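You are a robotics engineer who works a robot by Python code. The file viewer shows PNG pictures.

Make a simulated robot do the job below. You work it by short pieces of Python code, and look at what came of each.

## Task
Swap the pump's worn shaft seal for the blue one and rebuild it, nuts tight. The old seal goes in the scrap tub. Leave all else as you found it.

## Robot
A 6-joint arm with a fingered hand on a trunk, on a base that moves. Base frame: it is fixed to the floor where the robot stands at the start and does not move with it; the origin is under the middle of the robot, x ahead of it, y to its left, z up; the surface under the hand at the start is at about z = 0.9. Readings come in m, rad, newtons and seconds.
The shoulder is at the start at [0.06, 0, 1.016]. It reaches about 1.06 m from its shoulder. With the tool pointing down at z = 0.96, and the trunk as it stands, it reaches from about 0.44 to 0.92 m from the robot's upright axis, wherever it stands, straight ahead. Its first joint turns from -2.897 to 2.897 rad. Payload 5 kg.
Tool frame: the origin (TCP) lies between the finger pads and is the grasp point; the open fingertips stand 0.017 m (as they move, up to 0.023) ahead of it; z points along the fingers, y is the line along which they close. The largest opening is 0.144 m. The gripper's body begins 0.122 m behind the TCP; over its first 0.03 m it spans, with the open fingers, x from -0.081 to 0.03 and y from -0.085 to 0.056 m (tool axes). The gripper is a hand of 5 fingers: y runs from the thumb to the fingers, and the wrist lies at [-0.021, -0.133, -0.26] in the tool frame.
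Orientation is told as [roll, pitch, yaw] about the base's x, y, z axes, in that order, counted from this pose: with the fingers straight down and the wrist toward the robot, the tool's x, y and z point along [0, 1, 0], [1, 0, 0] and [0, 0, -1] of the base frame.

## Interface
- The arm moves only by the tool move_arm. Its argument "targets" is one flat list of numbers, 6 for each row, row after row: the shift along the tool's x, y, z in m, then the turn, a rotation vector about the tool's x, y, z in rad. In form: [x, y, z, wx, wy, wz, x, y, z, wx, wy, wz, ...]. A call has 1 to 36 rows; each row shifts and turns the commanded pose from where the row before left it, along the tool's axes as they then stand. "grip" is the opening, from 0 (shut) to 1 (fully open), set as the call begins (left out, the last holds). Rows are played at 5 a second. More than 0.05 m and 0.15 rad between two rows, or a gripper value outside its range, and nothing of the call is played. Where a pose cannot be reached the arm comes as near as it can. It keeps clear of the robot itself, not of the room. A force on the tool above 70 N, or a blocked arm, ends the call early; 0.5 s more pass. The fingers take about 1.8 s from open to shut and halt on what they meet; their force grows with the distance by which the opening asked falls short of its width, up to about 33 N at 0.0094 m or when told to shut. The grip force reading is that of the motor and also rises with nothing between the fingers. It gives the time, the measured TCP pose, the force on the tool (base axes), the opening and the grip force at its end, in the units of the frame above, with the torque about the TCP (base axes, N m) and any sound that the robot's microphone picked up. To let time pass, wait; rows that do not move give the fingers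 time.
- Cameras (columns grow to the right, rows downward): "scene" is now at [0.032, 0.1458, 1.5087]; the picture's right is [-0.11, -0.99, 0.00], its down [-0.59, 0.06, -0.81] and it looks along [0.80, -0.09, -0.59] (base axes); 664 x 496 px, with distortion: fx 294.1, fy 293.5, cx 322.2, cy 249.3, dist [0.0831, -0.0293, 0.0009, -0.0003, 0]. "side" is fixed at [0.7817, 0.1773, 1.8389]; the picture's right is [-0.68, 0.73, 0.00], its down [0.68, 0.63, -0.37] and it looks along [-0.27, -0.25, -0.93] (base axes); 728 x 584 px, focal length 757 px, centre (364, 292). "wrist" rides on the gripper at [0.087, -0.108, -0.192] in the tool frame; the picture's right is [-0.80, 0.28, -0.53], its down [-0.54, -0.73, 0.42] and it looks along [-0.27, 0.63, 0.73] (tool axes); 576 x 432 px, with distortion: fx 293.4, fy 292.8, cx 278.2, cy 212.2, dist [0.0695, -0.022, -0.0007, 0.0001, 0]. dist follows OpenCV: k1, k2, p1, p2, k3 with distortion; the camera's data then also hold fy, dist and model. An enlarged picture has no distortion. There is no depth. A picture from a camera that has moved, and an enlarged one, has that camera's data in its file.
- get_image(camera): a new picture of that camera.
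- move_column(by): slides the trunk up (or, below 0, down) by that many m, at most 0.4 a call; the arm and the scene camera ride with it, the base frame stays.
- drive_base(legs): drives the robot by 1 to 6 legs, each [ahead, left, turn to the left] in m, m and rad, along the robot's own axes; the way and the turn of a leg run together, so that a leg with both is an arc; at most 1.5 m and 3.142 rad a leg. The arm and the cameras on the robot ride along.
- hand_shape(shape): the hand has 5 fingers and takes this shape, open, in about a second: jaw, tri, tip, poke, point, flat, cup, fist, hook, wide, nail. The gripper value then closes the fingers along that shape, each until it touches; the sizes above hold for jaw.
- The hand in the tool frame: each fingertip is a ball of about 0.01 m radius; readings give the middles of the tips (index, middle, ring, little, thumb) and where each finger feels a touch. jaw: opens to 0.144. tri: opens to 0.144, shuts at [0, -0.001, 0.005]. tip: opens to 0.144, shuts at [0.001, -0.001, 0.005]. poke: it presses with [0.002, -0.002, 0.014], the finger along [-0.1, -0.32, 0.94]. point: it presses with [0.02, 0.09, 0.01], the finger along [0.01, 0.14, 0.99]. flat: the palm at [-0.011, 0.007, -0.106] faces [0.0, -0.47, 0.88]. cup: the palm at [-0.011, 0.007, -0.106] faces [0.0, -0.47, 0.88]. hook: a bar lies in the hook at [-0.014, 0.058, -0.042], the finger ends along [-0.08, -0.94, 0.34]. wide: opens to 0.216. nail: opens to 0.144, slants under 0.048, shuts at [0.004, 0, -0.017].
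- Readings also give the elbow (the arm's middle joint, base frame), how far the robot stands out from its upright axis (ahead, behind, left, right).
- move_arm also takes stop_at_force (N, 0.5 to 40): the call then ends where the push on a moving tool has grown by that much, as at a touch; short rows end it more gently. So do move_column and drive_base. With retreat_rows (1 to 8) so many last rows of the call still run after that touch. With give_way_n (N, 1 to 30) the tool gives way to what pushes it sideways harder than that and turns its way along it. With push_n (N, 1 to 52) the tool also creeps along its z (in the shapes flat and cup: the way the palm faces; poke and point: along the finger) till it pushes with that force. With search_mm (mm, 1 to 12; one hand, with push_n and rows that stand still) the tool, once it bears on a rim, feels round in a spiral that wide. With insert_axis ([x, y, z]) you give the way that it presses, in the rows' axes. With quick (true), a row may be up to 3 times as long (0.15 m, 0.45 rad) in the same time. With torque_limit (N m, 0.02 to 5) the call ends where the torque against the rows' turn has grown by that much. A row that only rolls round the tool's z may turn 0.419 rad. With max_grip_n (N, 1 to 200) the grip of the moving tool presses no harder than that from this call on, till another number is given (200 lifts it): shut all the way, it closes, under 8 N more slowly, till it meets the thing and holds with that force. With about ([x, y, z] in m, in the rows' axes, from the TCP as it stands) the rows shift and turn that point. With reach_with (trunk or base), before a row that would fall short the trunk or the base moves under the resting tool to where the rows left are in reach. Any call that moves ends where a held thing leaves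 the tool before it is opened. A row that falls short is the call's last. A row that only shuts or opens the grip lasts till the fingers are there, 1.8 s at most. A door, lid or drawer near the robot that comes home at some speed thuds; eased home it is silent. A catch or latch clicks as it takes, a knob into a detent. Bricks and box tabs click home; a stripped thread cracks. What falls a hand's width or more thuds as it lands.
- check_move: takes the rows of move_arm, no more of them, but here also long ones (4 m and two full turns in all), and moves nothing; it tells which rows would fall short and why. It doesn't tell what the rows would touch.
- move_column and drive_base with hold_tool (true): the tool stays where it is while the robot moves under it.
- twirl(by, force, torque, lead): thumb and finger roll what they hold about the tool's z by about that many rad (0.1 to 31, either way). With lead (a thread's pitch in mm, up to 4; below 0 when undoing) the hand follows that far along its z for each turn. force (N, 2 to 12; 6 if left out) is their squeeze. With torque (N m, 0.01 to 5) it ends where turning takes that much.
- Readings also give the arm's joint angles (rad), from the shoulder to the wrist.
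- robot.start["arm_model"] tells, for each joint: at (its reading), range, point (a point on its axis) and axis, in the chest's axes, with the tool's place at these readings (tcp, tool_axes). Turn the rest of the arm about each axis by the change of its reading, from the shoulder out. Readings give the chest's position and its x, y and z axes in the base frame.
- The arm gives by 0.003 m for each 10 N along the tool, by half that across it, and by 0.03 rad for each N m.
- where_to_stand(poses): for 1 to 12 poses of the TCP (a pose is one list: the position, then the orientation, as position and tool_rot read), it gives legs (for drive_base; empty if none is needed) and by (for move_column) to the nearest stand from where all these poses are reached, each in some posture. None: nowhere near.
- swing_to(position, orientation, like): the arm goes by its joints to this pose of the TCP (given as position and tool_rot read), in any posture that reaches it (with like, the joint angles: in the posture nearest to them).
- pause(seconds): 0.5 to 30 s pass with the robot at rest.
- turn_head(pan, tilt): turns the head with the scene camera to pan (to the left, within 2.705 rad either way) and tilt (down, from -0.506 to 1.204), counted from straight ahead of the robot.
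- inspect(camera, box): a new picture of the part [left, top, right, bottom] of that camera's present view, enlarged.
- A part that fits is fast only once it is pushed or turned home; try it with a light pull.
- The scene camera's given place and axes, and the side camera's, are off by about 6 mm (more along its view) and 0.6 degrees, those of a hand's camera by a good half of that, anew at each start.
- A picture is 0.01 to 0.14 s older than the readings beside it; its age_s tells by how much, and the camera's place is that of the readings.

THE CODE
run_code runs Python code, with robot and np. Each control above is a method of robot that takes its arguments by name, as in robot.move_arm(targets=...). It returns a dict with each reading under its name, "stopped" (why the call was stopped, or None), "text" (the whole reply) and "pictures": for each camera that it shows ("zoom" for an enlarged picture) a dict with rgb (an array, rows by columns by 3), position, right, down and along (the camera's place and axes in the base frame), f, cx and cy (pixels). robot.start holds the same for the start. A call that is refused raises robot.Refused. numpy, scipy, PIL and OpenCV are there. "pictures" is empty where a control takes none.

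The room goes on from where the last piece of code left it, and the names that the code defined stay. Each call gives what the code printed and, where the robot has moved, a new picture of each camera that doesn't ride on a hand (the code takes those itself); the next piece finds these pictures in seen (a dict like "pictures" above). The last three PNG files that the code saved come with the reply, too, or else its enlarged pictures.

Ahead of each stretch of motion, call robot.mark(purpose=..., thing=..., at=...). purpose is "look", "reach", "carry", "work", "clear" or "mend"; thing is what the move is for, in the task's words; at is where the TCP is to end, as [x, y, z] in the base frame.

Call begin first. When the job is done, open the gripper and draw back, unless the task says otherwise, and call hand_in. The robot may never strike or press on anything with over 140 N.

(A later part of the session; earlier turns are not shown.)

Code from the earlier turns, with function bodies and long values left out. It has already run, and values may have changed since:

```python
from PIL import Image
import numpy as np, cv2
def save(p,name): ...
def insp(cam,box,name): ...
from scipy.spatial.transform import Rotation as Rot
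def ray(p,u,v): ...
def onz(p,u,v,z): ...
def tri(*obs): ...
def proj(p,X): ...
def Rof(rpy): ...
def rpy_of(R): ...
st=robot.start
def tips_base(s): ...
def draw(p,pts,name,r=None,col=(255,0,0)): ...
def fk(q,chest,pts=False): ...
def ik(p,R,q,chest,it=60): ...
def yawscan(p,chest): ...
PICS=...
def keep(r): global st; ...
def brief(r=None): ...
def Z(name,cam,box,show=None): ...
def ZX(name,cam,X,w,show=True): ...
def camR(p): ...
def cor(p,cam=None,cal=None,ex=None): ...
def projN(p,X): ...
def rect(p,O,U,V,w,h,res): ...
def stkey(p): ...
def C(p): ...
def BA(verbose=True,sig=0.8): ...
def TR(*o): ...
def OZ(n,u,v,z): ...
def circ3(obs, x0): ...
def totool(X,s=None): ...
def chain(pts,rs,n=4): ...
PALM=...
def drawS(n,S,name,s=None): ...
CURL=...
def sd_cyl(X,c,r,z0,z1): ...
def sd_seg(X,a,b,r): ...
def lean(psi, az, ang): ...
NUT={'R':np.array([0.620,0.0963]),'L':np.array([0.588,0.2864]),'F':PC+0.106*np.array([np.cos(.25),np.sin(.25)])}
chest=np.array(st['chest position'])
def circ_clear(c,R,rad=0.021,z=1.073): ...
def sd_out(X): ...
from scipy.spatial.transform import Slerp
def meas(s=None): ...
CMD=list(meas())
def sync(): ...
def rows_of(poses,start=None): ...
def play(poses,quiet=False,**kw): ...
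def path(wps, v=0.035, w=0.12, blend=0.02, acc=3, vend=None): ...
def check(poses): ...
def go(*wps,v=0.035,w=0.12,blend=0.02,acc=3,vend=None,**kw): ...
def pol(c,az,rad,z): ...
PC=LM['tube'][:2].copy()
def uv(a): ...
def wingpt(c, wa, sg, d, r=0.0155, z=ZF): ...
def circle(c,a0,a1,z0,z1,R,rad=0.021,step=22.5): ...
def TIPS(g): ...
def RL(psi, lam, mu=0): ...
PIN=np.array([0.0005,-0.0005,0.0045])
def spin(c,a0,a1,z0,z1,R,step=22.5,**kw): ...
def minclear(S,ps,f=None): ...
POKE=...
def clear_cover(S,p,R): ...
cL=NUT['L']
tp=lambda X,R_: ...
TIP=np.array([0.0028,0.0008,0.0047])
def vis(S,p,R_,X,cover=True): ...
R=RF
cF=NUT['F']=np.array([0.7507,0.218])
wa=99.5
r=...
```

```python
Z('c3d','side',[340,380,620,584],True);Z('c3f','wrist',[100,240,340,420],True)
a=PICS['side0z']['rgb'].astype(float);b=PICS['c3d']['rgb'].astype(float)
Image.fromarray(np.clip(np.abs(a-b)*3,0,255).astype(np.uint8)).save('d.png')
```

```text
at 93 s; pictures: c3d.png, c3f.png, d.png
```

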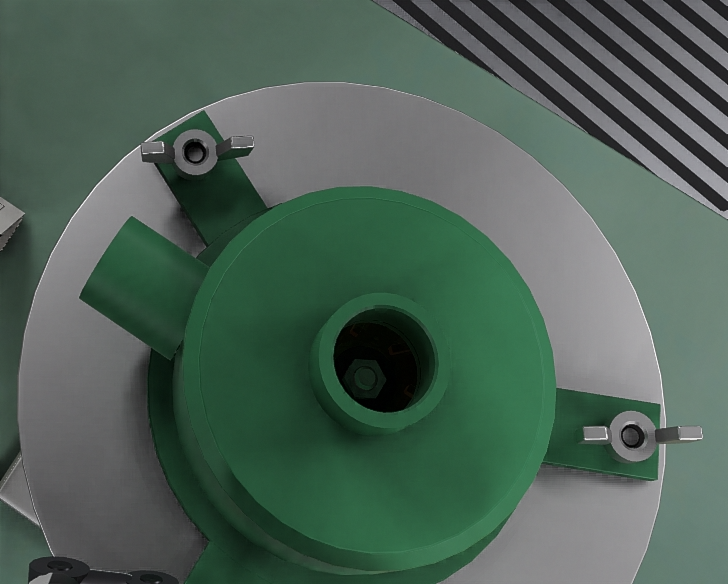

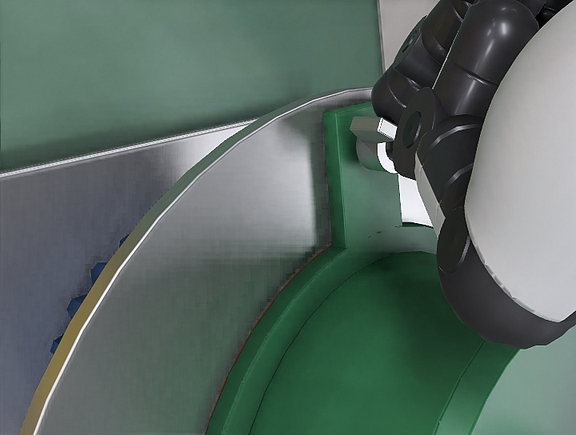

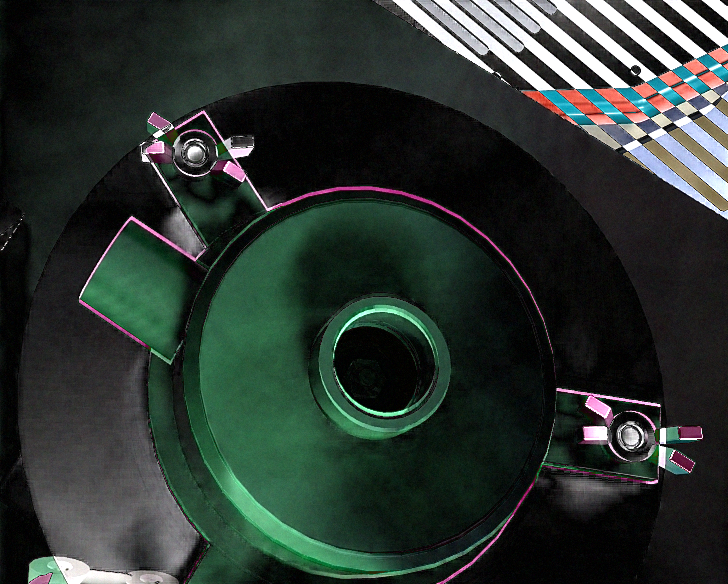

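```python
RFp=RL(-30,20)
pin=lambda X,R_:(np.array(X)-R_@PIN,R_)
hov=pin(np.r_[cF+[0.012,0.008],1.148],RFp)
print('open clearance',clear_cover(TIPS(0.14),*hov).min(),clear_cover(TIPS(0.07),*hov).min())
for g in (0.019,0.032,0.043,0.055):
    print(g,[round(1000*clear_cover(TIPS(g),*pin(np.r_[cF,z],RFp))[1:].min(),1) for z in (1.0735,1.08,1.1)])
ps=path([tp(pol(cF,10,0.023,1.105),R),hov],v=0.025,blend=0.01);print(minclear(POKE,ps));check(ps)
robot.mark(purpose='reach',thing='far wing nut',at=[0.7507,0.218,1.078])
play(ps);keep(robot.hand_shape(shape='tip'));brief();print(st['fingertips'])
ZX('c4w','wrist',np.r_[cF,1.075],96)
```

```text
open clearance 0.015391143715093683 0.022509182566081185
0.019 [np.float64(5.5), np.float64(11.9), np.float64(11.9)]
0.032 [np.float64(5.5), np.float64(9.9), np.float64(9.9)]
0.043 [np.float64(5.5), np.float64(7.9), np.float64(7.9)]
0.055 [np.float64(4.7), np.float64(4.7), np.float64(4.7)]
16.2
check: every row is in reach
fingertips at the last pose, as now bent (base frame): [[0.762, 0.229, 1.148], [0.764, 0.237, 1.22], [0.751, 0.224, 1.238], [0.743, 0.214, 1.253], [0.773, 0.253, 1.204]]
t 94.6 pos [0.764  0.2266 1.1528] rpy [-20.1   0.5 -30.1] F [0.7, -0.4, 0.1] T [-0.01, 0.02, 0.01] gap 0.0001 gf 0.1 stop None
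   off mm [ 0.3 -0.1  0.4] deg [ 0.21  0.47 -0.14]
    joints allow a turn about the tool's z of: [0.698, -1.222]
t 95.5 pos [0.764  0.2265 1.1513] rpy [-20.1   0.5 -30.3] F [0.1, 0.1, 0.4] T [0.01, -0.03, -0.01] gap 0.1351 gf 0.2 stop None
[[0.0002, 0.0739, 0.0057], [-0.0126, -0.0044, -0.0673], [-0.0358, -0.0102, -0.0776], [-0.052, -0.0116, -0.0876], [0.0003, -0.0801, 0.004]]
at 96 s; pictures: scene, side, c4w.png
```

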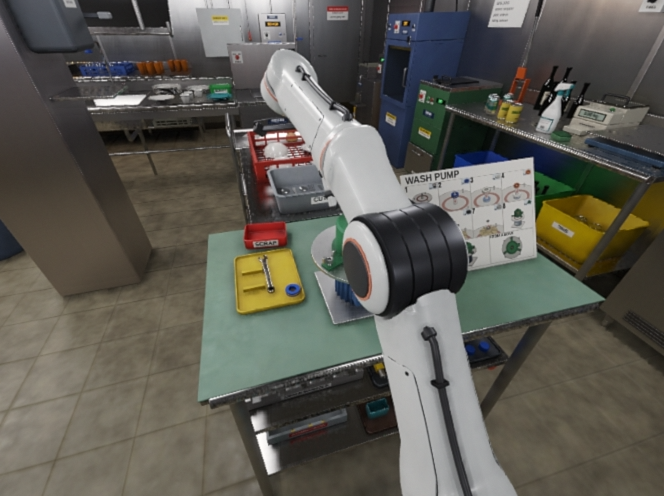

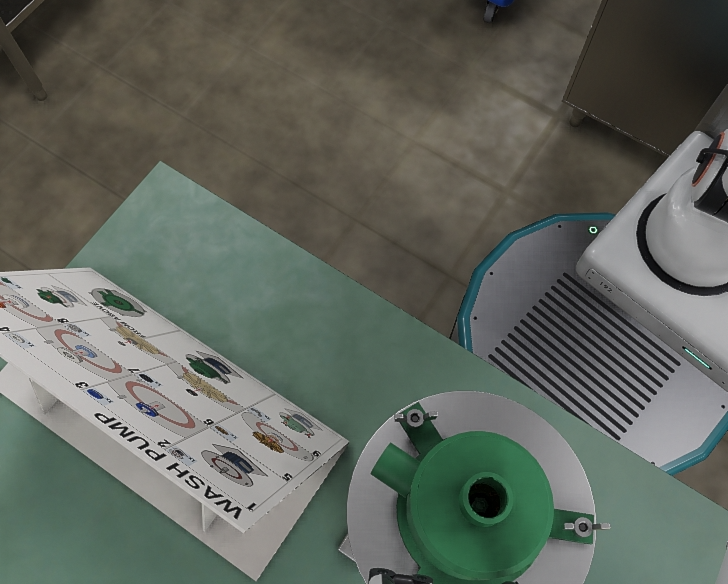

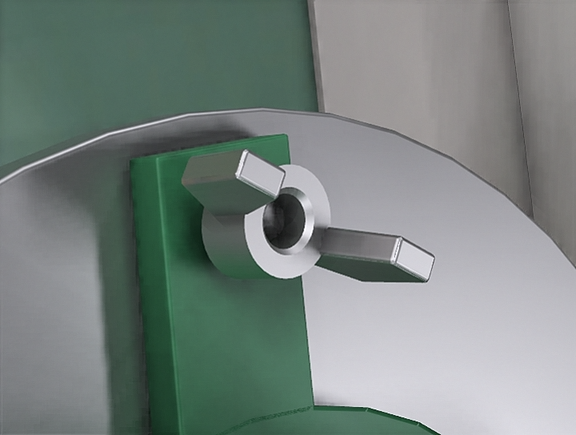

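```python
for z in (1.0735,1.075,1.0765): print(z,OZ('c4w',287,220,z))
a=OZ('c4w',260,173,1.0878);b=OZ('c4w',415,259,1.0878);print((a+b)/2,np.linalg.norm(a-b),np.degrees(np.arctan2(*(a-b)[1::-1])))
print('lug',OZ('c4w',158,155,1.0587),OZ('c4w',287,135,1.0587))
G=lambda g: float(np.clip(g/0.144,0,1))
def lin(a,b,n,ease=False):
    t=np.arange(1,n+1)/n
    if ease: t=t*t*(3-2*t)
    S_=Slerp([0,1],Rot.from_matrix([a[1],b[1]]))
    return [(a[0]+x*(b[0]-a[0]),S_(x).as_matrix()) for x in t]
def then(ps,*wps,**kw):
    sv=list(CMD);CMD[:]=ps[-1];out=ps+path(list(wps),**kw);CMD[:]=sv;return out
mid=pin(np.r_[cF+[0.006,0.004],1.138],RFp)
ps=then(lin(CMD,mid,6,True),pin(np.r_[cF,1.10],RFp),v=0.02)
play(ps,grip=G(0.034));print(st['fingertips'])
ZX('c5w','wrist',np.r_[cF,1.09],160);Z('c5f','wrist',[130,130,450,370],True)
drawS('c5f',TIPS(0.034),'a.png')
```

```text
1.0735 [0.7504 0.2172 1.0735]
1.075 [0.7504 0.2184 1.075 ]
1.0765 [0.7503 0.2196 1.0765]
[0.7503 0.2182 1.0878] 0.0351933165226067 67.71193329933777
lug [0.7613 0.2323 1.0587] [0.7653 0.2054 1.0587]
t 101.8 pos [0.7499 0.2187 1.1057] rpy [-20.1   0.5 -30.3] F [-0.3, 0.5, -0.1] T [-0.02, -0.01, 0.02] gap 0.0338 gf 0.0 stop None
   off mm [-1.8  0.   1.3] deg [ 0.21  0.47 -0.25]
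    joints allow a turn about the tool's z of: [0.873, -1.571]
[[0.0001, 0.0265, 0.0057], [-0.0119, -0.0044, -0.0669], [-0.0344, -0.01, -0.0783], [-0.0526, -0.0112, -0.0883], [-0.0006, -0.0292, 0.0039]]
at 102 s; pictures: scene, side, c5w.png, c5f.png, a.png
```

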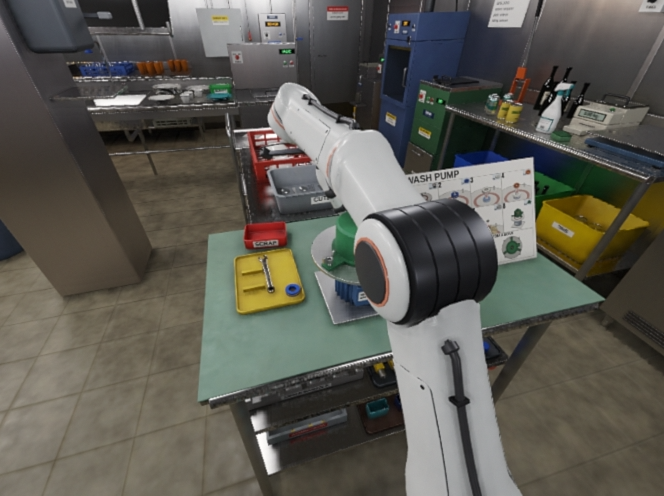

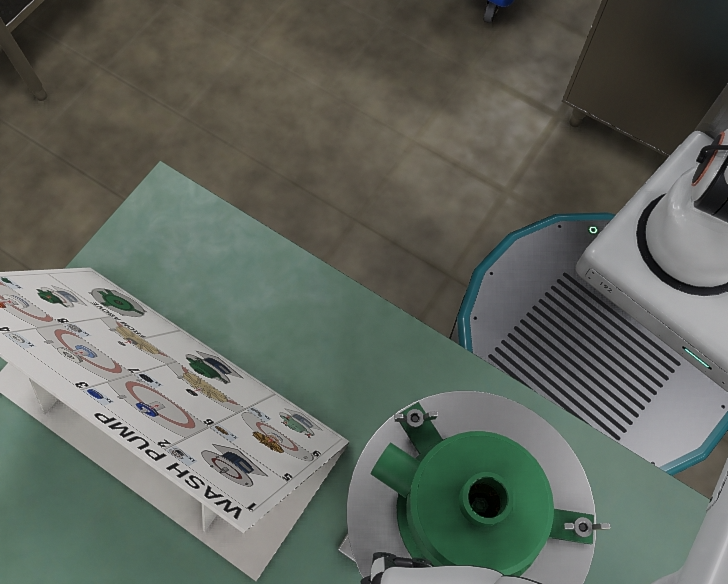

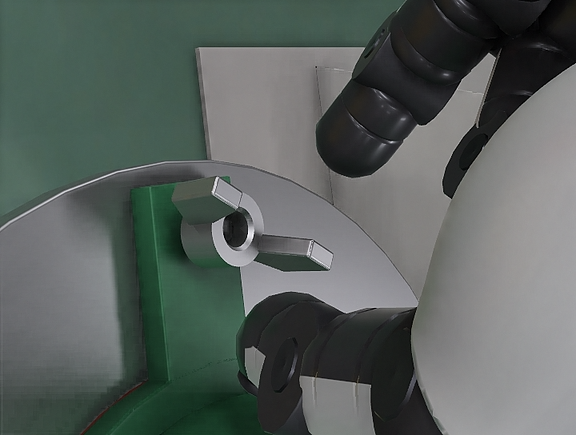

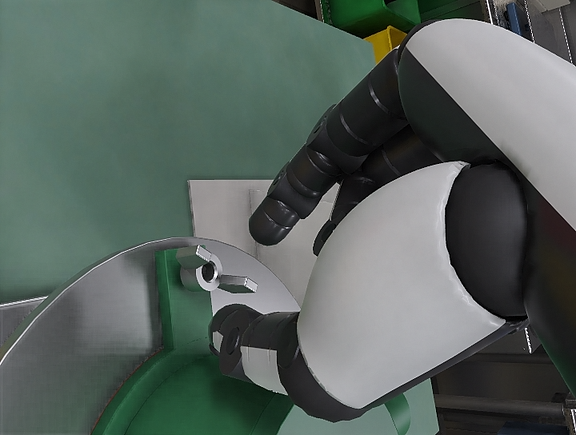

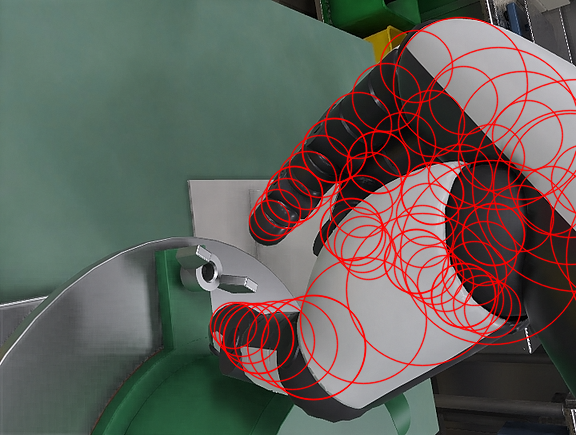

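```python
def ontool(n,u,v,ax,val):
    s=PICS[n]['st'];o,d=ray(C(n),u,v);Rr=Rof(s['tool_rot']);o=(o-s['position'])@Rr;d=d@Rr
    return o+d*(val-o[ax])/d[ax]
for x in (0.008,0.012,0.016): print(x,ontool('c5w',284,364,0,x),ontool('c5w',378,43,0,x))
print([ontool('c5f',u,v,0,0.0) for u,v in [(217,370),(280,397),(325,421),(370,405)]])
print([ontool('c5f',u,v,0,0.01) for u,v in [(217,370),(280,397),(325,421),(370,405)]])
```

```text
0.008 [ 0.008  -0.0418 -0.0166] [ 0.008   0.0433 -0.007 ]
0.012 [ 0.012  -0.0453 -0.0255] [ 0.012   0.0356 -0.0164]
0.016 [ 0.016  -0.0488 -0.0345] [ 0.016   0.028  -0.0258]
[array([ 0.    , -0.0467,  0.0062]), array([ 0.   , -0.062, -0.047]), array([ 0.    , -0.0706, -0.0729]), array([ 0.    , -0.0677, -0.0899])]
[array([ 0.01  , -0.0541, -0.0167]), array([ 0.01  , -0.0677, -0.064 ]), array([ 0.01  , -0.0753, -0.087 ]), array([ 0.01  , -0.0728, -0.1021])]
at 102 s; pictures: none, as the robot has not moved
```

```python
def TIPS(g):
    yi=g/2+0.0095;yt=-g/2-0.012;k=g/0.144
    return np.array(chain([(0.0001,yi,0.0055),(0.002,0.0265+0.68*(yi-0.01),-0.014),(0.006,0.044+0.27*(yi-0.01),-0.047),(0.012,0.046,-0.1)],[.01,.013,.014,.013])+list(CURL)+PALM+
      chain([(-0.0005,yt,0.004),(0.0,-0.035-0.039*k,-0.021-0.006*k),(0.002,-0.053-0.013*k,-0.068),(0.0,-0.04,-0.125)],[.01,.014,.017,.024]))
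PIN=np.array([-0.0002,-0.0012,0.0047])
def cc(g,X,R_):
    S=TIPS(g);d=clear_cover(S,*pin(X,R_));d[0]=1;d[len(S)-12]=1;return round(1000*d.min(),1)
print('F')
for psi in (-22,-30,-40):
    for lam in (20,26,32):
        R_=RL(psi,lam);print(psi,lam,cc(0.03,np.r_[cF,1.0735],R_),cc(0.03,pol(PC,42,.104,1.063),R_),ik(*pin(np.r_[cF,1.1],R_),st['joint angles'],chest)[1:])
print('L')
for psi in (30,43,55):
    for lam in (20,26,32):
        R_=RL(psi,lam);print(psi,lam,cc(0.03,np.r_[cL,1.0735],R_),cc(0.03,pol(PC,92,.104,1.063),R_),cc(0.03,pol(PC,156,.104,1.063),R_))
print('R')
for psi in (-43.5,-30,-10,0):
    for lam in (-25,-32,-40):
        R_=RL(psi,lam);print(psi,lam,cc(0.055,np.r_[NUT['R'],1.08],R_),cc(0.03,np.r_[NUT['R'],1.0735],R_),cc(0.055,pol(PC,-137,.104,1.069),R_))
```

```text
F
-22 20 1.0 -1.5 (np.float64(7.87813249048147e-06), np.float64(0.08666125280864682))
-22 26 3.1 -1.8 (np.float64(4.669860571587709e-06), np.float64(0.08311469086530254))
-22 32 5.1 -2.2 (np.float64(3.745159097558248e-08), np.float64(0.08074153069540854))
-30 20 6.7 -1.5 (np.float64(1.3766205527357925e-08), np.float64(0.08001625098127674))
-30 26 9.0 -1.8 (np.float64(1.6960887020501431e-06), np.float64(0.07519850819756244))
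-30 32 9.7 -2.2 (np.float64(8.508510077664209e-08), np.float64(0.06999443687057268))
-40 20 9.5 -1.5 (np.float64(4.6664997289123854e-08), np.float64(0.06929595480815982))
-40 26 9.2 -1.8 (np.float64(9.43868860897219e-06), np.float64(0.061371694543575266))
-40 32 8.9 -2.2 (np.float64(1.3261533488064894e-06), np.float64(0.05139075429528918))
L
30 20 9.0 -1.5 -7.3
30 26 8.7 -1.8 -2.6
30 32 8.3 -2.2 -2.2
43 20 9.0 -1.2 -1.6
43 26 8.7 -1.4 -1.8
43 32 8.3 -1.7 -2.2
55 20 9.0 -0.1 -1.5
55 26 8.7 -0.2 -1.8
55 32 8.3 -0.4 -2.2
R
-43.5 -25 16.8 9.6 5.1
-43.5 -32 16.7 9.3 4.8
-43.5 -40 16.5 9.0 4.5
-30 -25 13.7 9.6 5.1
-30 -32 14.4 9.3 4.8
-30 -40 15.2 9.0 4.5
-10 -25 -0.6 1.2 5.1
-10 -32 0.9 3.4 4.8
-10 -40 2.1 5.9 4.5
0 -25 -8.0 -4.7 3.5
0 -32 -6.5 -2.8 4.2
0 -40 -4.9 -0.5 4.5
at 102 s; pictures: none, as the robot has not moved
```

```python
RFp=RL(-31,22)
def hold(n=1,**kw): return play([tuple(CMD)]*n,**kw)
r=go(pin(np.r_[cF+[0.0007,0],1.0733],RFp),v=0.012,grip=G(0.03))
hold(1,grip=0,max_grip_n=8);print(st['fingertips'],st.get('touch'))
ZX('c6w','wrist',np.r_[cF,1.075],96)
robot.mark(purpose='carry',thing='far wing nut',at=list(pol(PC,42,.104,1.067)))
r=go(pin(np.r_[cF+[0.0007,0],1.0733+0.016],RFp),v=0.005,acc=1,stop_at_force=5)
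ZX('c7w','wrist',np.r_[cF,1.082],96)
```

```text
t 103.1 pos [0.7529 0.2184 1.0773] rpy [-21.9   0.3 -31.3] F [0.0, 0.2, 0.6] T [0.0, -0.04, 0.04] gap 0.0296 gf 0.1 stop None
   off mm [-0.5 -0.7 -0.3] deg [ 0.23  0.27 -0.28]
    joints allow a turn about the tool's z of: [0.873, -1.571]
t 104.6 pos [0.753  0.2184 1.0774] rpy [-21.9   0.3 -31.3] F [0.9, -0.3, 0.3] T [0.04, -0.02, -0.01] gap 0.0132 gf 8.1 stop None
   off mm [-0.4 -0.7 -0.2] deg [ 0.23  0.27 -0.28]
    mean force: [0.37, 0.06, 0.12] | touch: [[0.0018, 0.0091, 0.006], -, -, -, [-0.0007, -0.0079, 0.0055]] | joints allow a turn about the tool's z of: [0.873, -1.571]
[[0.0014, 0.0159, 0.0057], [-0.0112, -0.0052, -0.0747], [-0.035, -0.0099, -0.0853], [-0.051, -0.0101, -0.0951], [-0.0002, -0.0168, 0.0032]] [[0.0018, 0.0091, 0.006], None, None, None, [-0.0007, -0.0079, 0.0055]]
t 105.8 pos [0.7531 0.2199 1.0947] rpy [-21.8   0.3 -31.3] F [0.4, 0.4, 0.3] T [0.02, 0.0, 0.01] gap 0.0132 gf 7.8 stop None
   off mm [-0.3  0.8  1.1] deg [ 0.32  0.21 -0.28]
    touch: [[0.0023, 0.0092, 0.005], -, -, -, [-0.002, -0.0085, 0.0052]] | joints allow a turn about the tool's z of: [0.873, -1.571]
at 106 s; pictures: scene, side, c6w.png, c7w.png
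```

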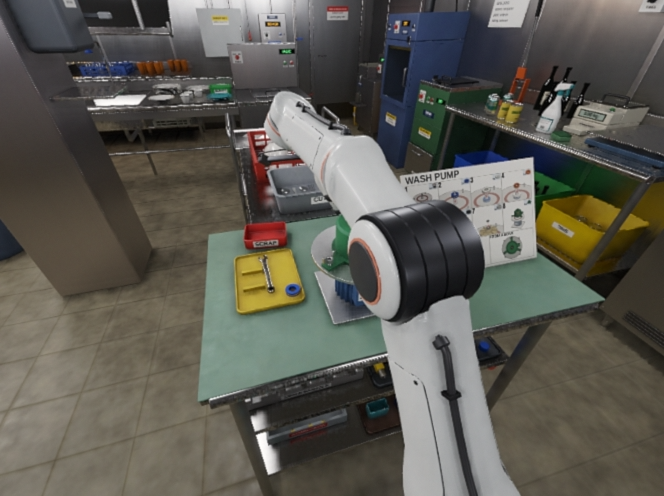

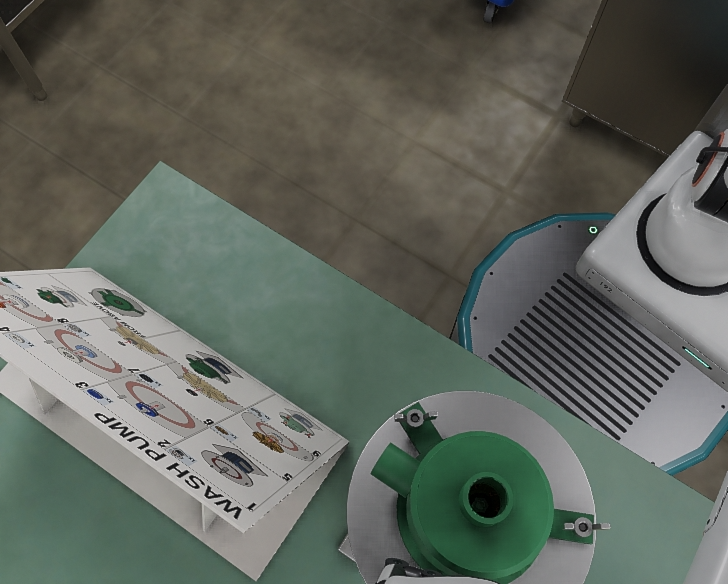

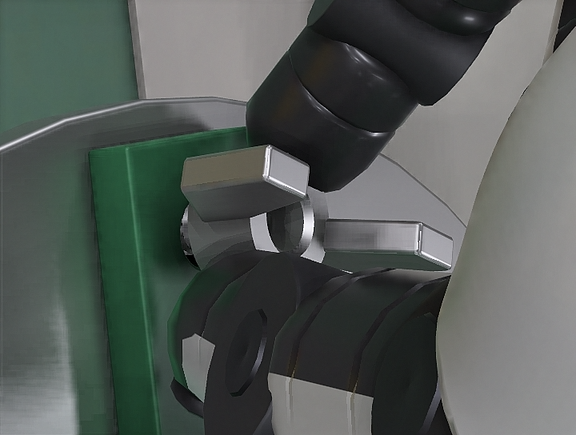

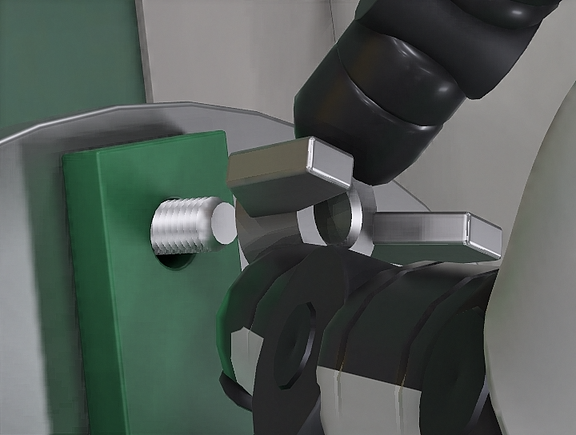

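```python
ST={}
spot=pol(PC,42,.104,1.0)[:2]
go(pin(pol(PC,26,.106,1.09),RFp),pin(np.r_[spot,1.084],RFp),pin(np.r_[spot,1.068],RFp),v=0.018,blend=0.008)
r=go(pin(np.r_[spot,1.059],RFp),v=0.002,acc=1,stop_at_force=2.5)
print(st.get('touch'),tips_base(st)[[0,4]])
ZX('c8w','wrist',np.r_[spot,1.062],96)
```

```text
t 107.6 pos [0.7245 0.2711 1.0735] rpy [-22.1   0.7 -31.2] F [0.0, -0.3, 0.0] T [-0.03, 0.0, -0.01] gap 0.0152 gf 8.1 stop None
   off mm [-0.9  0.1  1.2] deg [ 0.3   0.62 -0.17]
    touch: [[0.0015, 0.0097, 0.0049], -, -, -, [-0.0005, -0.0073, 0.0043]] | joints allow a turn about the tool's z of: [0.873, -1.92]
t 109.2 pos [0.7246 0.2714 1.0687] rpy [-22.1   0.7 -31.2] F [0.2, -0.2, 0.8] T [-0.03, 0.0, 0.03] gap 0.0156 gf 8.3 stop stopped in row 5: the force on the tool changed by as much as was asked; the commanded pose now lies on the row's line, as far along as the tool got
   off mm [-0.8  0.4  5.4] deg [ 0.3   0.62 -0.17]
    touch: [[0.0023, 0.0096, 0.0061], -, -, -, [-0.0001, -0.0092, 0.0051]] | joints allow a turn about the tool's z of: [0.873, -1.92] | stopped in row 5: the force on the tool changed by as much as was asked; the commanded pose now lies on the row's line, as far along as the tool got
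[[0.0023, 0.0096, 0.0061], None, None, None, [-0.0001, -0.0092, 0.0051]] [[0.737  0.2615 1.0644]
 [0.7092 0.28   1.0648]]
at 109 s; pictures: scene, side, c8w.png
```

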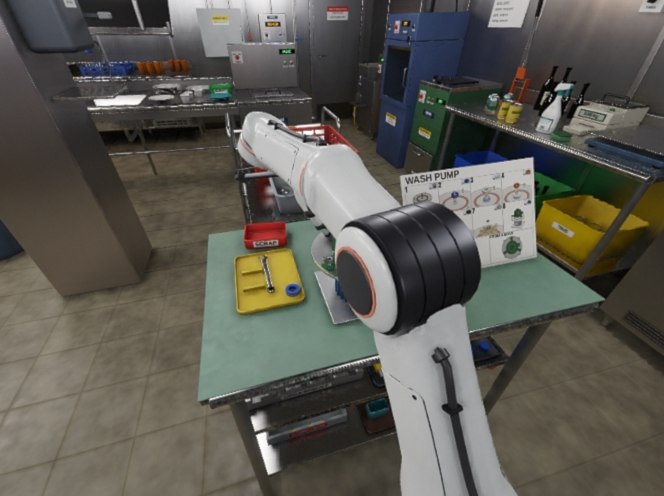

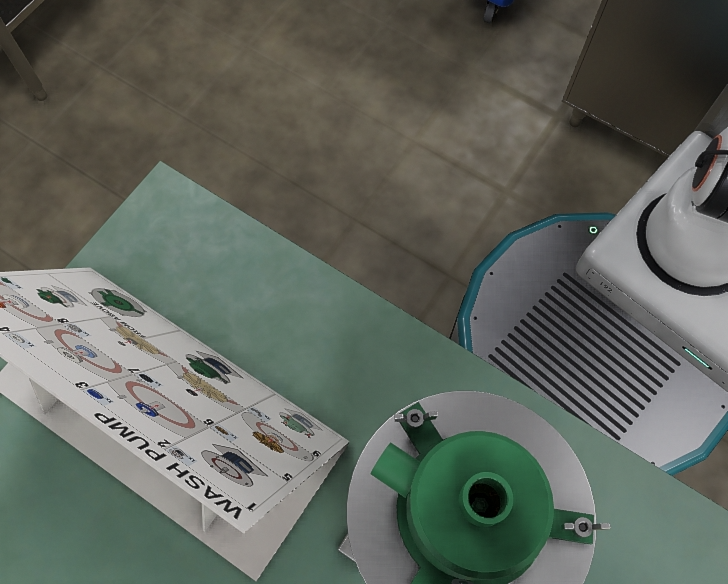

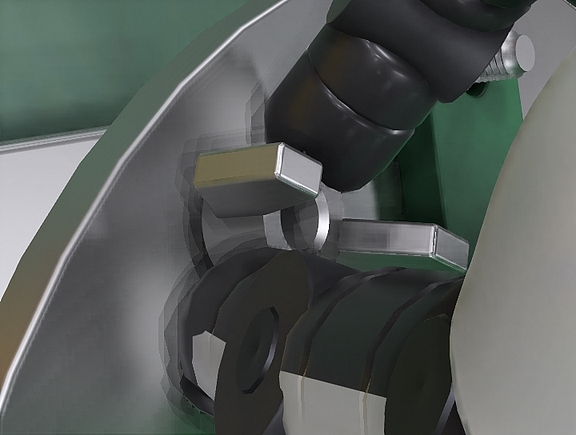

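```python
ST['F']=dict(spot=spot.copy(),R=RFp,z=1.0638)
robot.mark(purpose='clear',thing='far wing nut',at=list(np.r_[spot,1.10]))
hold(1,grip=G(0.03))
RLp=RL(43,24)
cLn=np.array([0.5868,0.2877])
ps=path([pin(np.r_[spot,1.10],RFp),pin(pol(PC,85,.112,1.112),RL(6,24)),pin(np.r_[cLn,1.104],RLp),pin(np.r_[cLn,1.0733],RLp)],v=0.025,blend=0.012,vend=5)
print(len(ps),minclear(TIPS(0.03)[1:-12],ps),minclear(TIPS(0.03)[-11:],ps));ck=check(ps)
k=len(ps)-5;print(ps[k-1][0]+ps[k-1][1]@PIN)
robot.mark(purpose='reach',thing='left wing nut',at=list(ps[-1][0]))
if 'every row' in ck['text']:
    play(ps);print(st.get('touch'))
    ZX('d1w','wrist',np.r_[cLn,1.075],110);ZX('d1s','scene',np.r_[spot,1.065],60);ZX('d1d','side',np.r_[cLn,1.075],120)
```

```text
t 110.7 pos [0.7247 0.2717 1.0682] rpy [-22.1   0.6 -31.2] F [-0.8, 0.1, 2.0] T [-0.06, -0.05, -0.03] gap 0.0322 gf 0.0 stop None
   off mm [ 0.1  0.3 -0.5] deg [-0.06 -0.1  -0.  ]
    mean force: [-0.29, 0.04, 1.36] | touch: [[0.0048, 0.0303, 0.0176], -, -, -, -] | joints allow a turn about the tool's z of: [0.873, -1.92]
17 3.5 7.7
check: every row is in reach
fingertips at the last pose, as now bent (base frame): [[0.607, 0.306, 1.07], [0.571, 0.298, 1.143], [0.577, 0.284, 1.165], [0.585, 0.274, 1.177], [0.568, 0.271, 1.071]]
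[0.608  0.295  1.1065]
t 114.6 pos [0.5834 0.2901 1.0752] rpy [-24.5  -0.2  42.9] F [0.3, -0.3, 0.2] T [0.0, -0.03, 0.0] gap 0.0322 gf 0.0 stop None
   off mm [-2.8  0.  -2.3] deg [-0.18 -0.48 -0.09]
    joints allow a turn about the tool's z of: [0.175, -1.745]
None
at 115 s; pictures: scene, side, d1w.png, d1s.png, d1d.png
```

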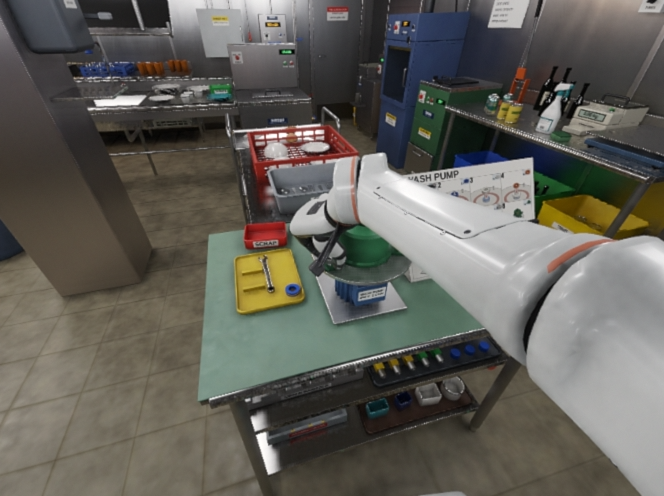

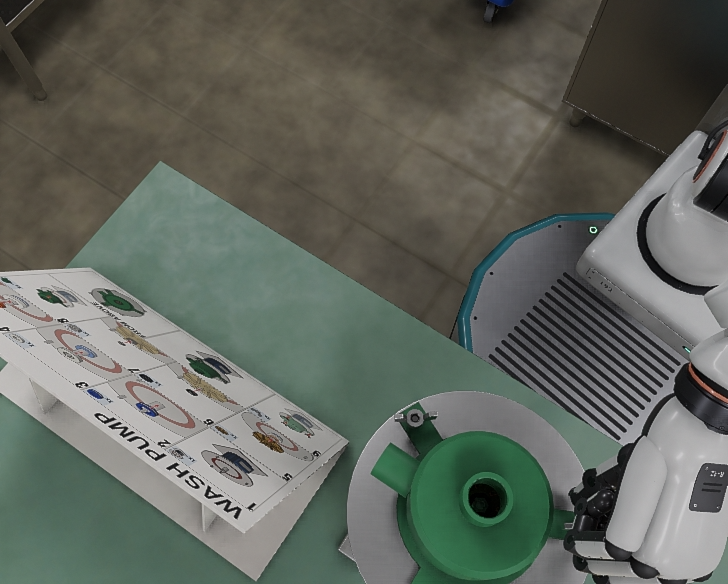

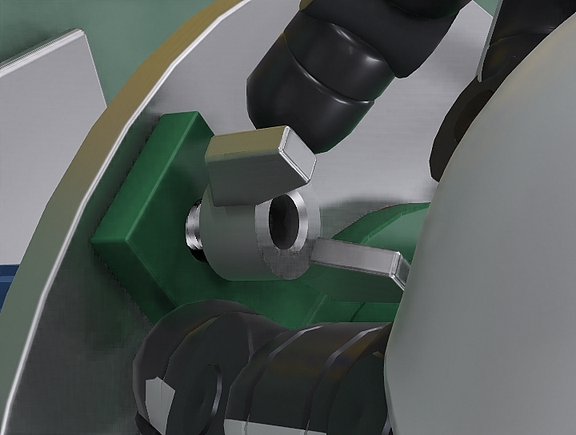

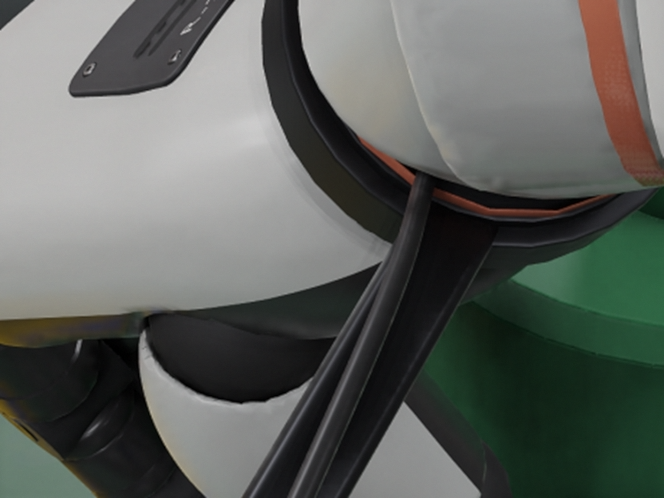

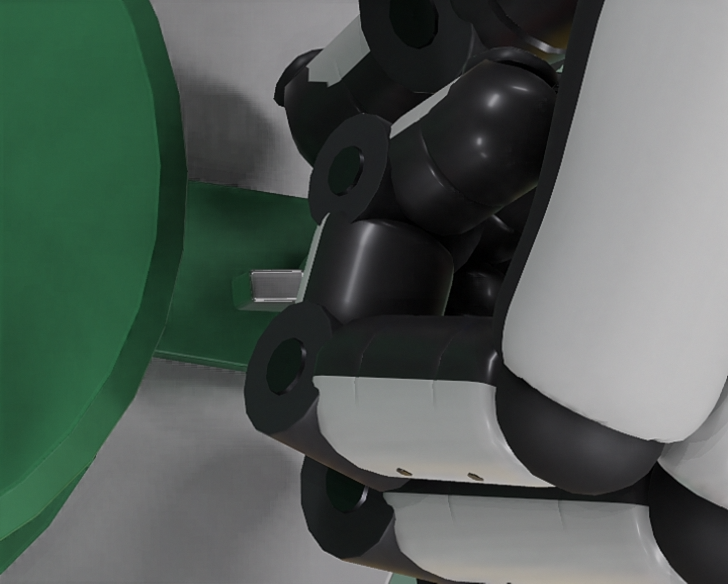

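```python
X=OZ('d1w',287,220,1.0748);print(X,'pinch',meas()[0]+meas()[1]@PIN, 'stud',OZ('d1w',197,229,1.0587))
def play(poses,quiet=False,gain=0.4,**kw):
    assert len(poses)<=36,len(poses)
    P0=np.array(CMD[0]);Rs0=CMD[1]
    r=keep(robot.move_arm(targets=rows_of(poses),**kw))
    free=not any(k in kw for k in ('push_n','give_way_n','search_mm'))
    p,R=meas()
    if not free: sync()
    elif r['stopped']:
        pts=[(P0,Rs0)]+list(poses);best=None
        for a,b in zip(pts[:-1],pts[1:]):
            for t in np.linspace(0,1,21):
                x=a[0]+t*(b[0]-a[0]);Rx=a[1]@Rot.from_rotvec(t*Rot.from_matrix(a[1].T@b[1]).as_rotvec()).as_matrix()
                d=np.linalg.norm(x-p)+0.1*Rot.from_matrix(Rx.T@R).magnitude()
                if best is None or d<best[0]: best=(d,x,Rx)
        CMD[:]=[best[1],best[2]] if best[0]<0.005 else [p,R]
    else:
        CMD[:]=[np.array(poses[-1][0],float),poses[-1][1]]
        moved=max(np.linalg.norm(a[0]-P0) for a in poses)>0.003
        if moved and np.linalg.norm(r['ft_force'])<2.5 and gain and 'stop_at_force' not in kw and np.linalg.norm(p-CMD[0])<0.006:
            CMD[0]=CMD[0]+gain*(p-CMD[0]);CMD[1]=Rot.from_rotvec(0.3*Rot.from_matrix(R@CMD[1].T).as_rotvec()).as_matrix()@CMD[1]
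    if not quiet:
        brief();print('   off mm',np.round(1000*(p-poses[-1][0]),1),'deg',np.round(np.degrees(Rot.from_matrix(R@poses[-1][1].T).as_rotvec()),2))
    extra=[l for l in r['text'].split('\n') if not l.startswith(('time:','position:','tool_rot:','ft_force:','ft_torque:','finger_gap:','grasp_force:','shape:','fingertips:','joint angles','joints allow','elbow','trunk travel','robot x','stands out','chest ','head pan','stopped'))]
    if extra and (not quiet or r['stopped']): print('   ',' | '.join(extra))
    return r
CMD[0]=CMD[0]+np.array([-0.0022,0,-0.0016])
go(pin(np.r_[cLn,1.0735],RLp),grip=0,max_grip_n=8)
hold(1,grip=0)
ZX('d2w','wrist',np.r_[cLn,1.075],110)
```

```text
[0.5868 0.2875 1.0748] pinch [0.584  0.2877 1.071 ] stud [0.5842 0.2874 1.0587]
t 115.9 pos [0.5871 0.2904 1.0762] rpy [-24.5  -0.2  42.9] F [1.0, -0.6, 1.0] T [0.01, 0.01, 0.01] gap 0.0155 gf 8.2 stop None
   off mm [ 0.9  0.3 -1.5] deg [-0.18 -0.48 -0.09]
    touch: [[0.0013, 0.0078, 0.0055], -, -, -, [0.0002, -0.0101, 0.0031]]
t 116.6 pos [0.5873 0.2903 1.076 ] rpy [-24.5  -0.2  42.9] F [-0.8, 0.5, 0.8] T [0.02, -0.02, 0.01] gap 0.0137 gf 8.1 stop None
   off mm [ 1.1  0.2 -1.7] deg [-0.18 -0.48 -0.09]
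    mean force: [-0.03, 1.49, -0.14] | touch: [[0.0019, 0.0077, 0.0046], -, -, -, [-0.0002, -0.0106, 0.004]]
at 117 s; pictures: scene, side, d2w.png
```

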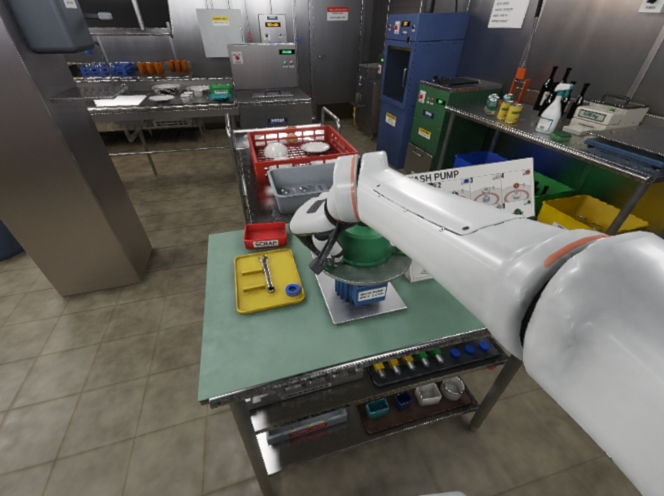

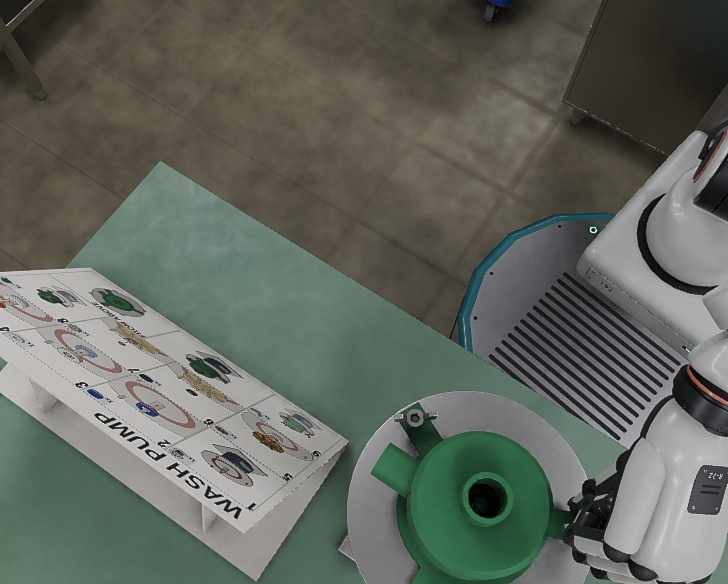

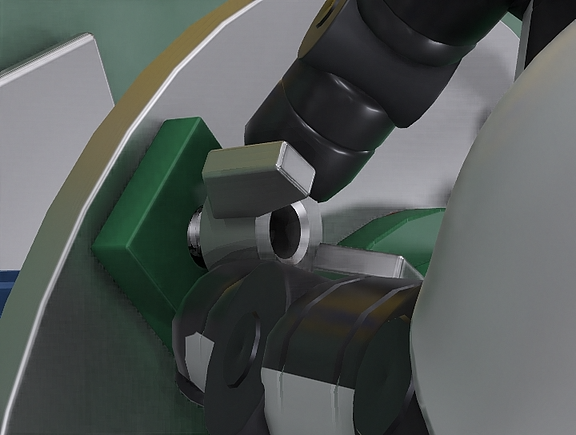

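```python
robot.mark(purpose='carry',thing='left wing nut',at=list(pol(PC,92,.104,1.068)))
r=go(pin(np.r_[cLn,1.0735+0.016],RLp),v=0.005,acc=1,stop_at_force=5)
ZX('d3w','wrist',np.r_[cLn,1.082],110)
if not r['stopped'] and st['finger_gap']>0.01:
    spot=pol(PC,92,.104,1.0)[:2];RLq=RL(30,24)
    go(pin(pol(PC,108,.106,1.09),RL(36,24)),pin(np.r_[spot,1.084],RLq),pin(np.r_[spot,1.0685],RLq),v=0.018,blend=0.008)
    r=go(pin(np.r_[spot,1.061],RLq),v=0.002,acc=1,stop_at_force=2.5)
    print(st.get('touch'),tips_base(st)[[0,4]])
    ZX('d4w','wrist',np.r_[spot,1.062],110);ZX('d4F','wrist',np.r_[ST['F']['spot'],1.062],110)
```

```text
t 117.9 pos [0.5879 0.2894 1.0919] rpy [-24.5  -0.2  42.9] F [0.1, -0.2, -0.2] T [0.0, -0.01, 0.02] gap 0.0137 gf 8.3 stop None
   off mm [ 1.7 -0.7 -1.8] deg [-0.18 -0.48 -0.09]
    touch: [[0.0008, 0.0074, 0.0049], -, -, -, [-0.0006, -0.0101, 0.0035]]
t 119.6 pos [0.6445 0.3069 1.0735] rpy [-24.5  -0.1  29.9] F [0.6, 0.4, -0.1] T [-0.02, 0.01, 0.05] gap 0.0139 gf 8.0 stop None
   off mm [2.  0.2 0.8] deg [-0.37 -0.28 -0.09]
    touch: [[0.0022, 0.008, 0.0047], -, -, -, [-0.0009, -0.0105, 0.0039]]
t 120.9 pos [0.6456 0.3077 1.0673] rpy [-24.5  -0.2  29.9] F [0.0, -0.1, 0.3] T [-0.02, 0.0, 0.02] gap 0.0139 gf 7.6 stop stopped in row 4: the force on the tool changed by as much as was asked; the commanded pose now lies on the row's line, as far along as the tool got
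   off mm [3.1 1.  2.1] deg [-0.32 -0.38 -0.09]
    touch: [[0.0017, 0.0075, 0.0051], -, -, -, [-0.0011, -0.0094, 0.004]]
[[0.0017, 0.0075, 0.0051], None, None, None, [-0.0011, -0.0094, 0.004]] [[0.6593 0.3138 1.0609]
 [0.6297 0.2971 1.0635]]
at 121 s; pictures: scene, side, d3w.png, d4w.png, d4F.png
```

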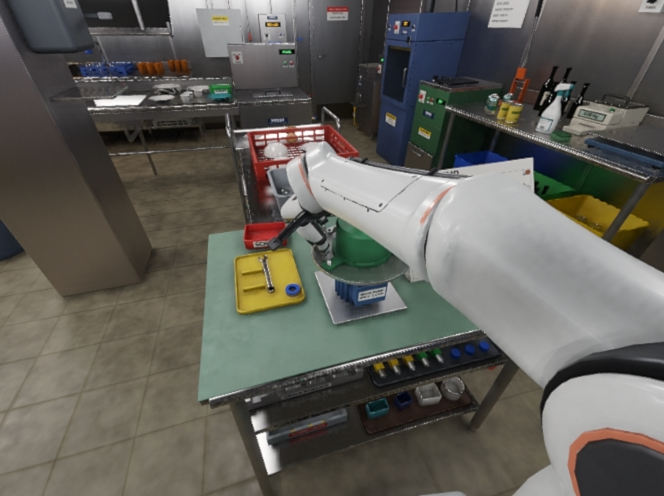

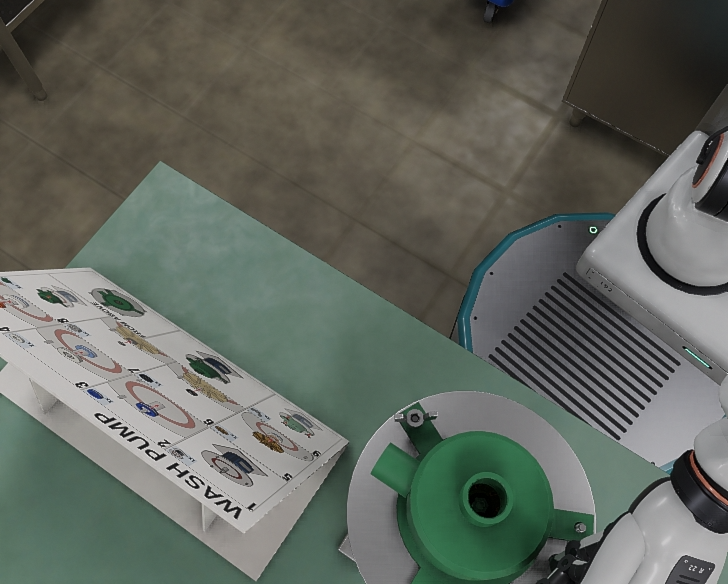

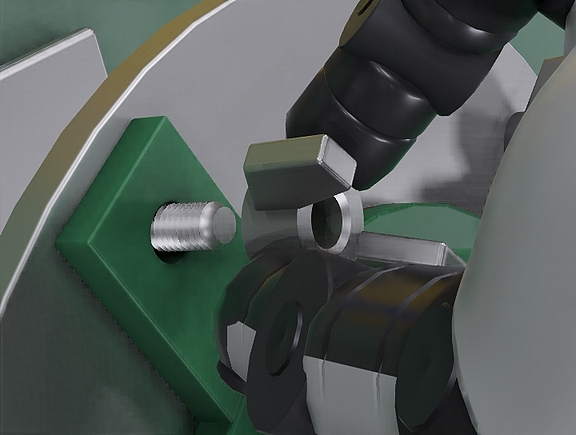

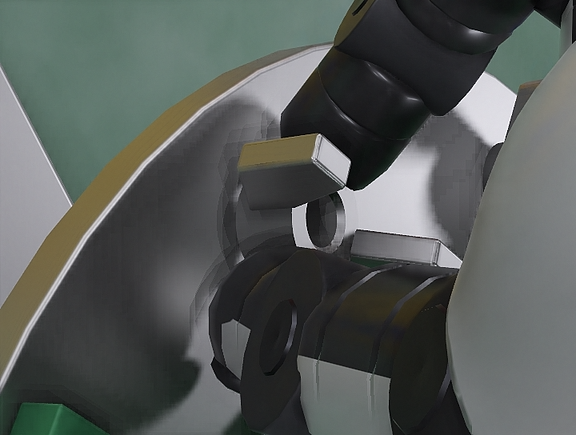

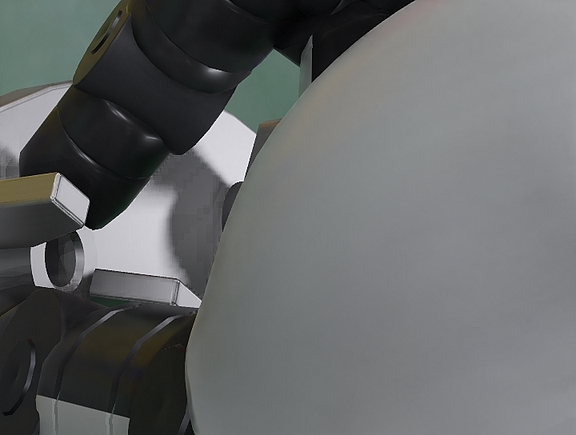

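```python
ST['L']=dict(spot=(meas()[0]+meas()[1]@PIN)[:2],R=RLq,z=1.0635)
robot.mark(purpose='clear',thing='left wing nut',at=list(np.r_[spot,1.10]))
hold(1,grip=G(0.03))
cR=NUT['R'];RRp=RL(-43.5,-26)
CMD[0]=CMD[0]+np.array([0.0012,0.0004,0])
ps=path([pin(np.r_[ST['L']['spot'],1.10],RLq),pin(pol(PC,120,.085,1.158),RL(15,14)),pin(pol(PC,-160,.065,1.162),RL(-20,-8)),pin(np.r_[cR,1.135],RL(-40,-23)),pin(np.r_[cR,1.108],RRp)],v=0.03,blend=0.014,vend=4)
print(len(ps),minclear(TIPS(0.03)[1:-12],ps[:5]),minclear(TIPS(0.056),ps[4:]));ck=check(ps)
def sing(ps):
    q=np.array(st['joint angles']);o=[]
    for p,R_ in ps: q,e,s=ik(p,R_,q,chest);o.append((s if e<1e-3 else -1,q[1],q[5]))
    print('min s,q2,q6',np.round(np.min(o,0),3))
sing(ps)
robot.mark(purpose='reach',thing='right wing nut',at=list(pin(np.r_[cR,1.08],RRp)[0]))
if 'every row' in ck['text']:
    play(ps[:4],gain=0,quiet=True);play(ps[4:],grip=G(0.054));print(st['fingertips'])
    ZX('e1w','wrist',np.r_[cR,1.085],140);ZX('e1s','scene',np.r_[cR,1.09],60);ZX('e1L','scene',np.r_[(ST['L']['spot']+ST['F']['spot'])/2,1.065],80)
```

```text
t 122.4 pos [0.6457 0.3077 1.0674] rpy [-24.5  -0.2  29.9] F [0.1, -0.6, -0.3] T [0.01, 0.03, 0.01] gap 0.0288 gf 0.1 stop None
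   off mm [ 3.   0.9 -0.4] deg [-0.28 -0.35 -0.08]
    mean force: [-0.01, 0.06, 0.02]
17 3.8 -11.4
check: every row is in reach
fingertips at the last pose, as now bent (base frame): [[0.638, 0.08, 1.107], [0.585, 0.07, 1.17], [0.565, 0.053, 1.17], [0.551, 0.04, 1.171], [0.599, 0.115, 1.109]]
min s,q2,q6 [ 0.069 -0.279  0.739]
t 126.7 pos [0.6181 0.0965 1.1115] rpy [ 26.4  -0.1 -43.4] F [0.5, -0.3, -0.4] T [-0.06, -0.03, 0.03] gap 0.0526 gf 0.1 stop None
   off mm [ 0.1  0.3 -0.8] deg [ 0.26 -0.33  0.13]
[[0.0003, 0.0371, 0.006], [-0.0124, -0.0052, -0.0673], [-0.035, -0.0094, -0.0788], [-0.0513, -0.0107, -0.0875], [0.0002, -0.0389, 0.0044]]
at 127 s; pictures: scene, side, e1w.png, e1s.png, e1L.png
```

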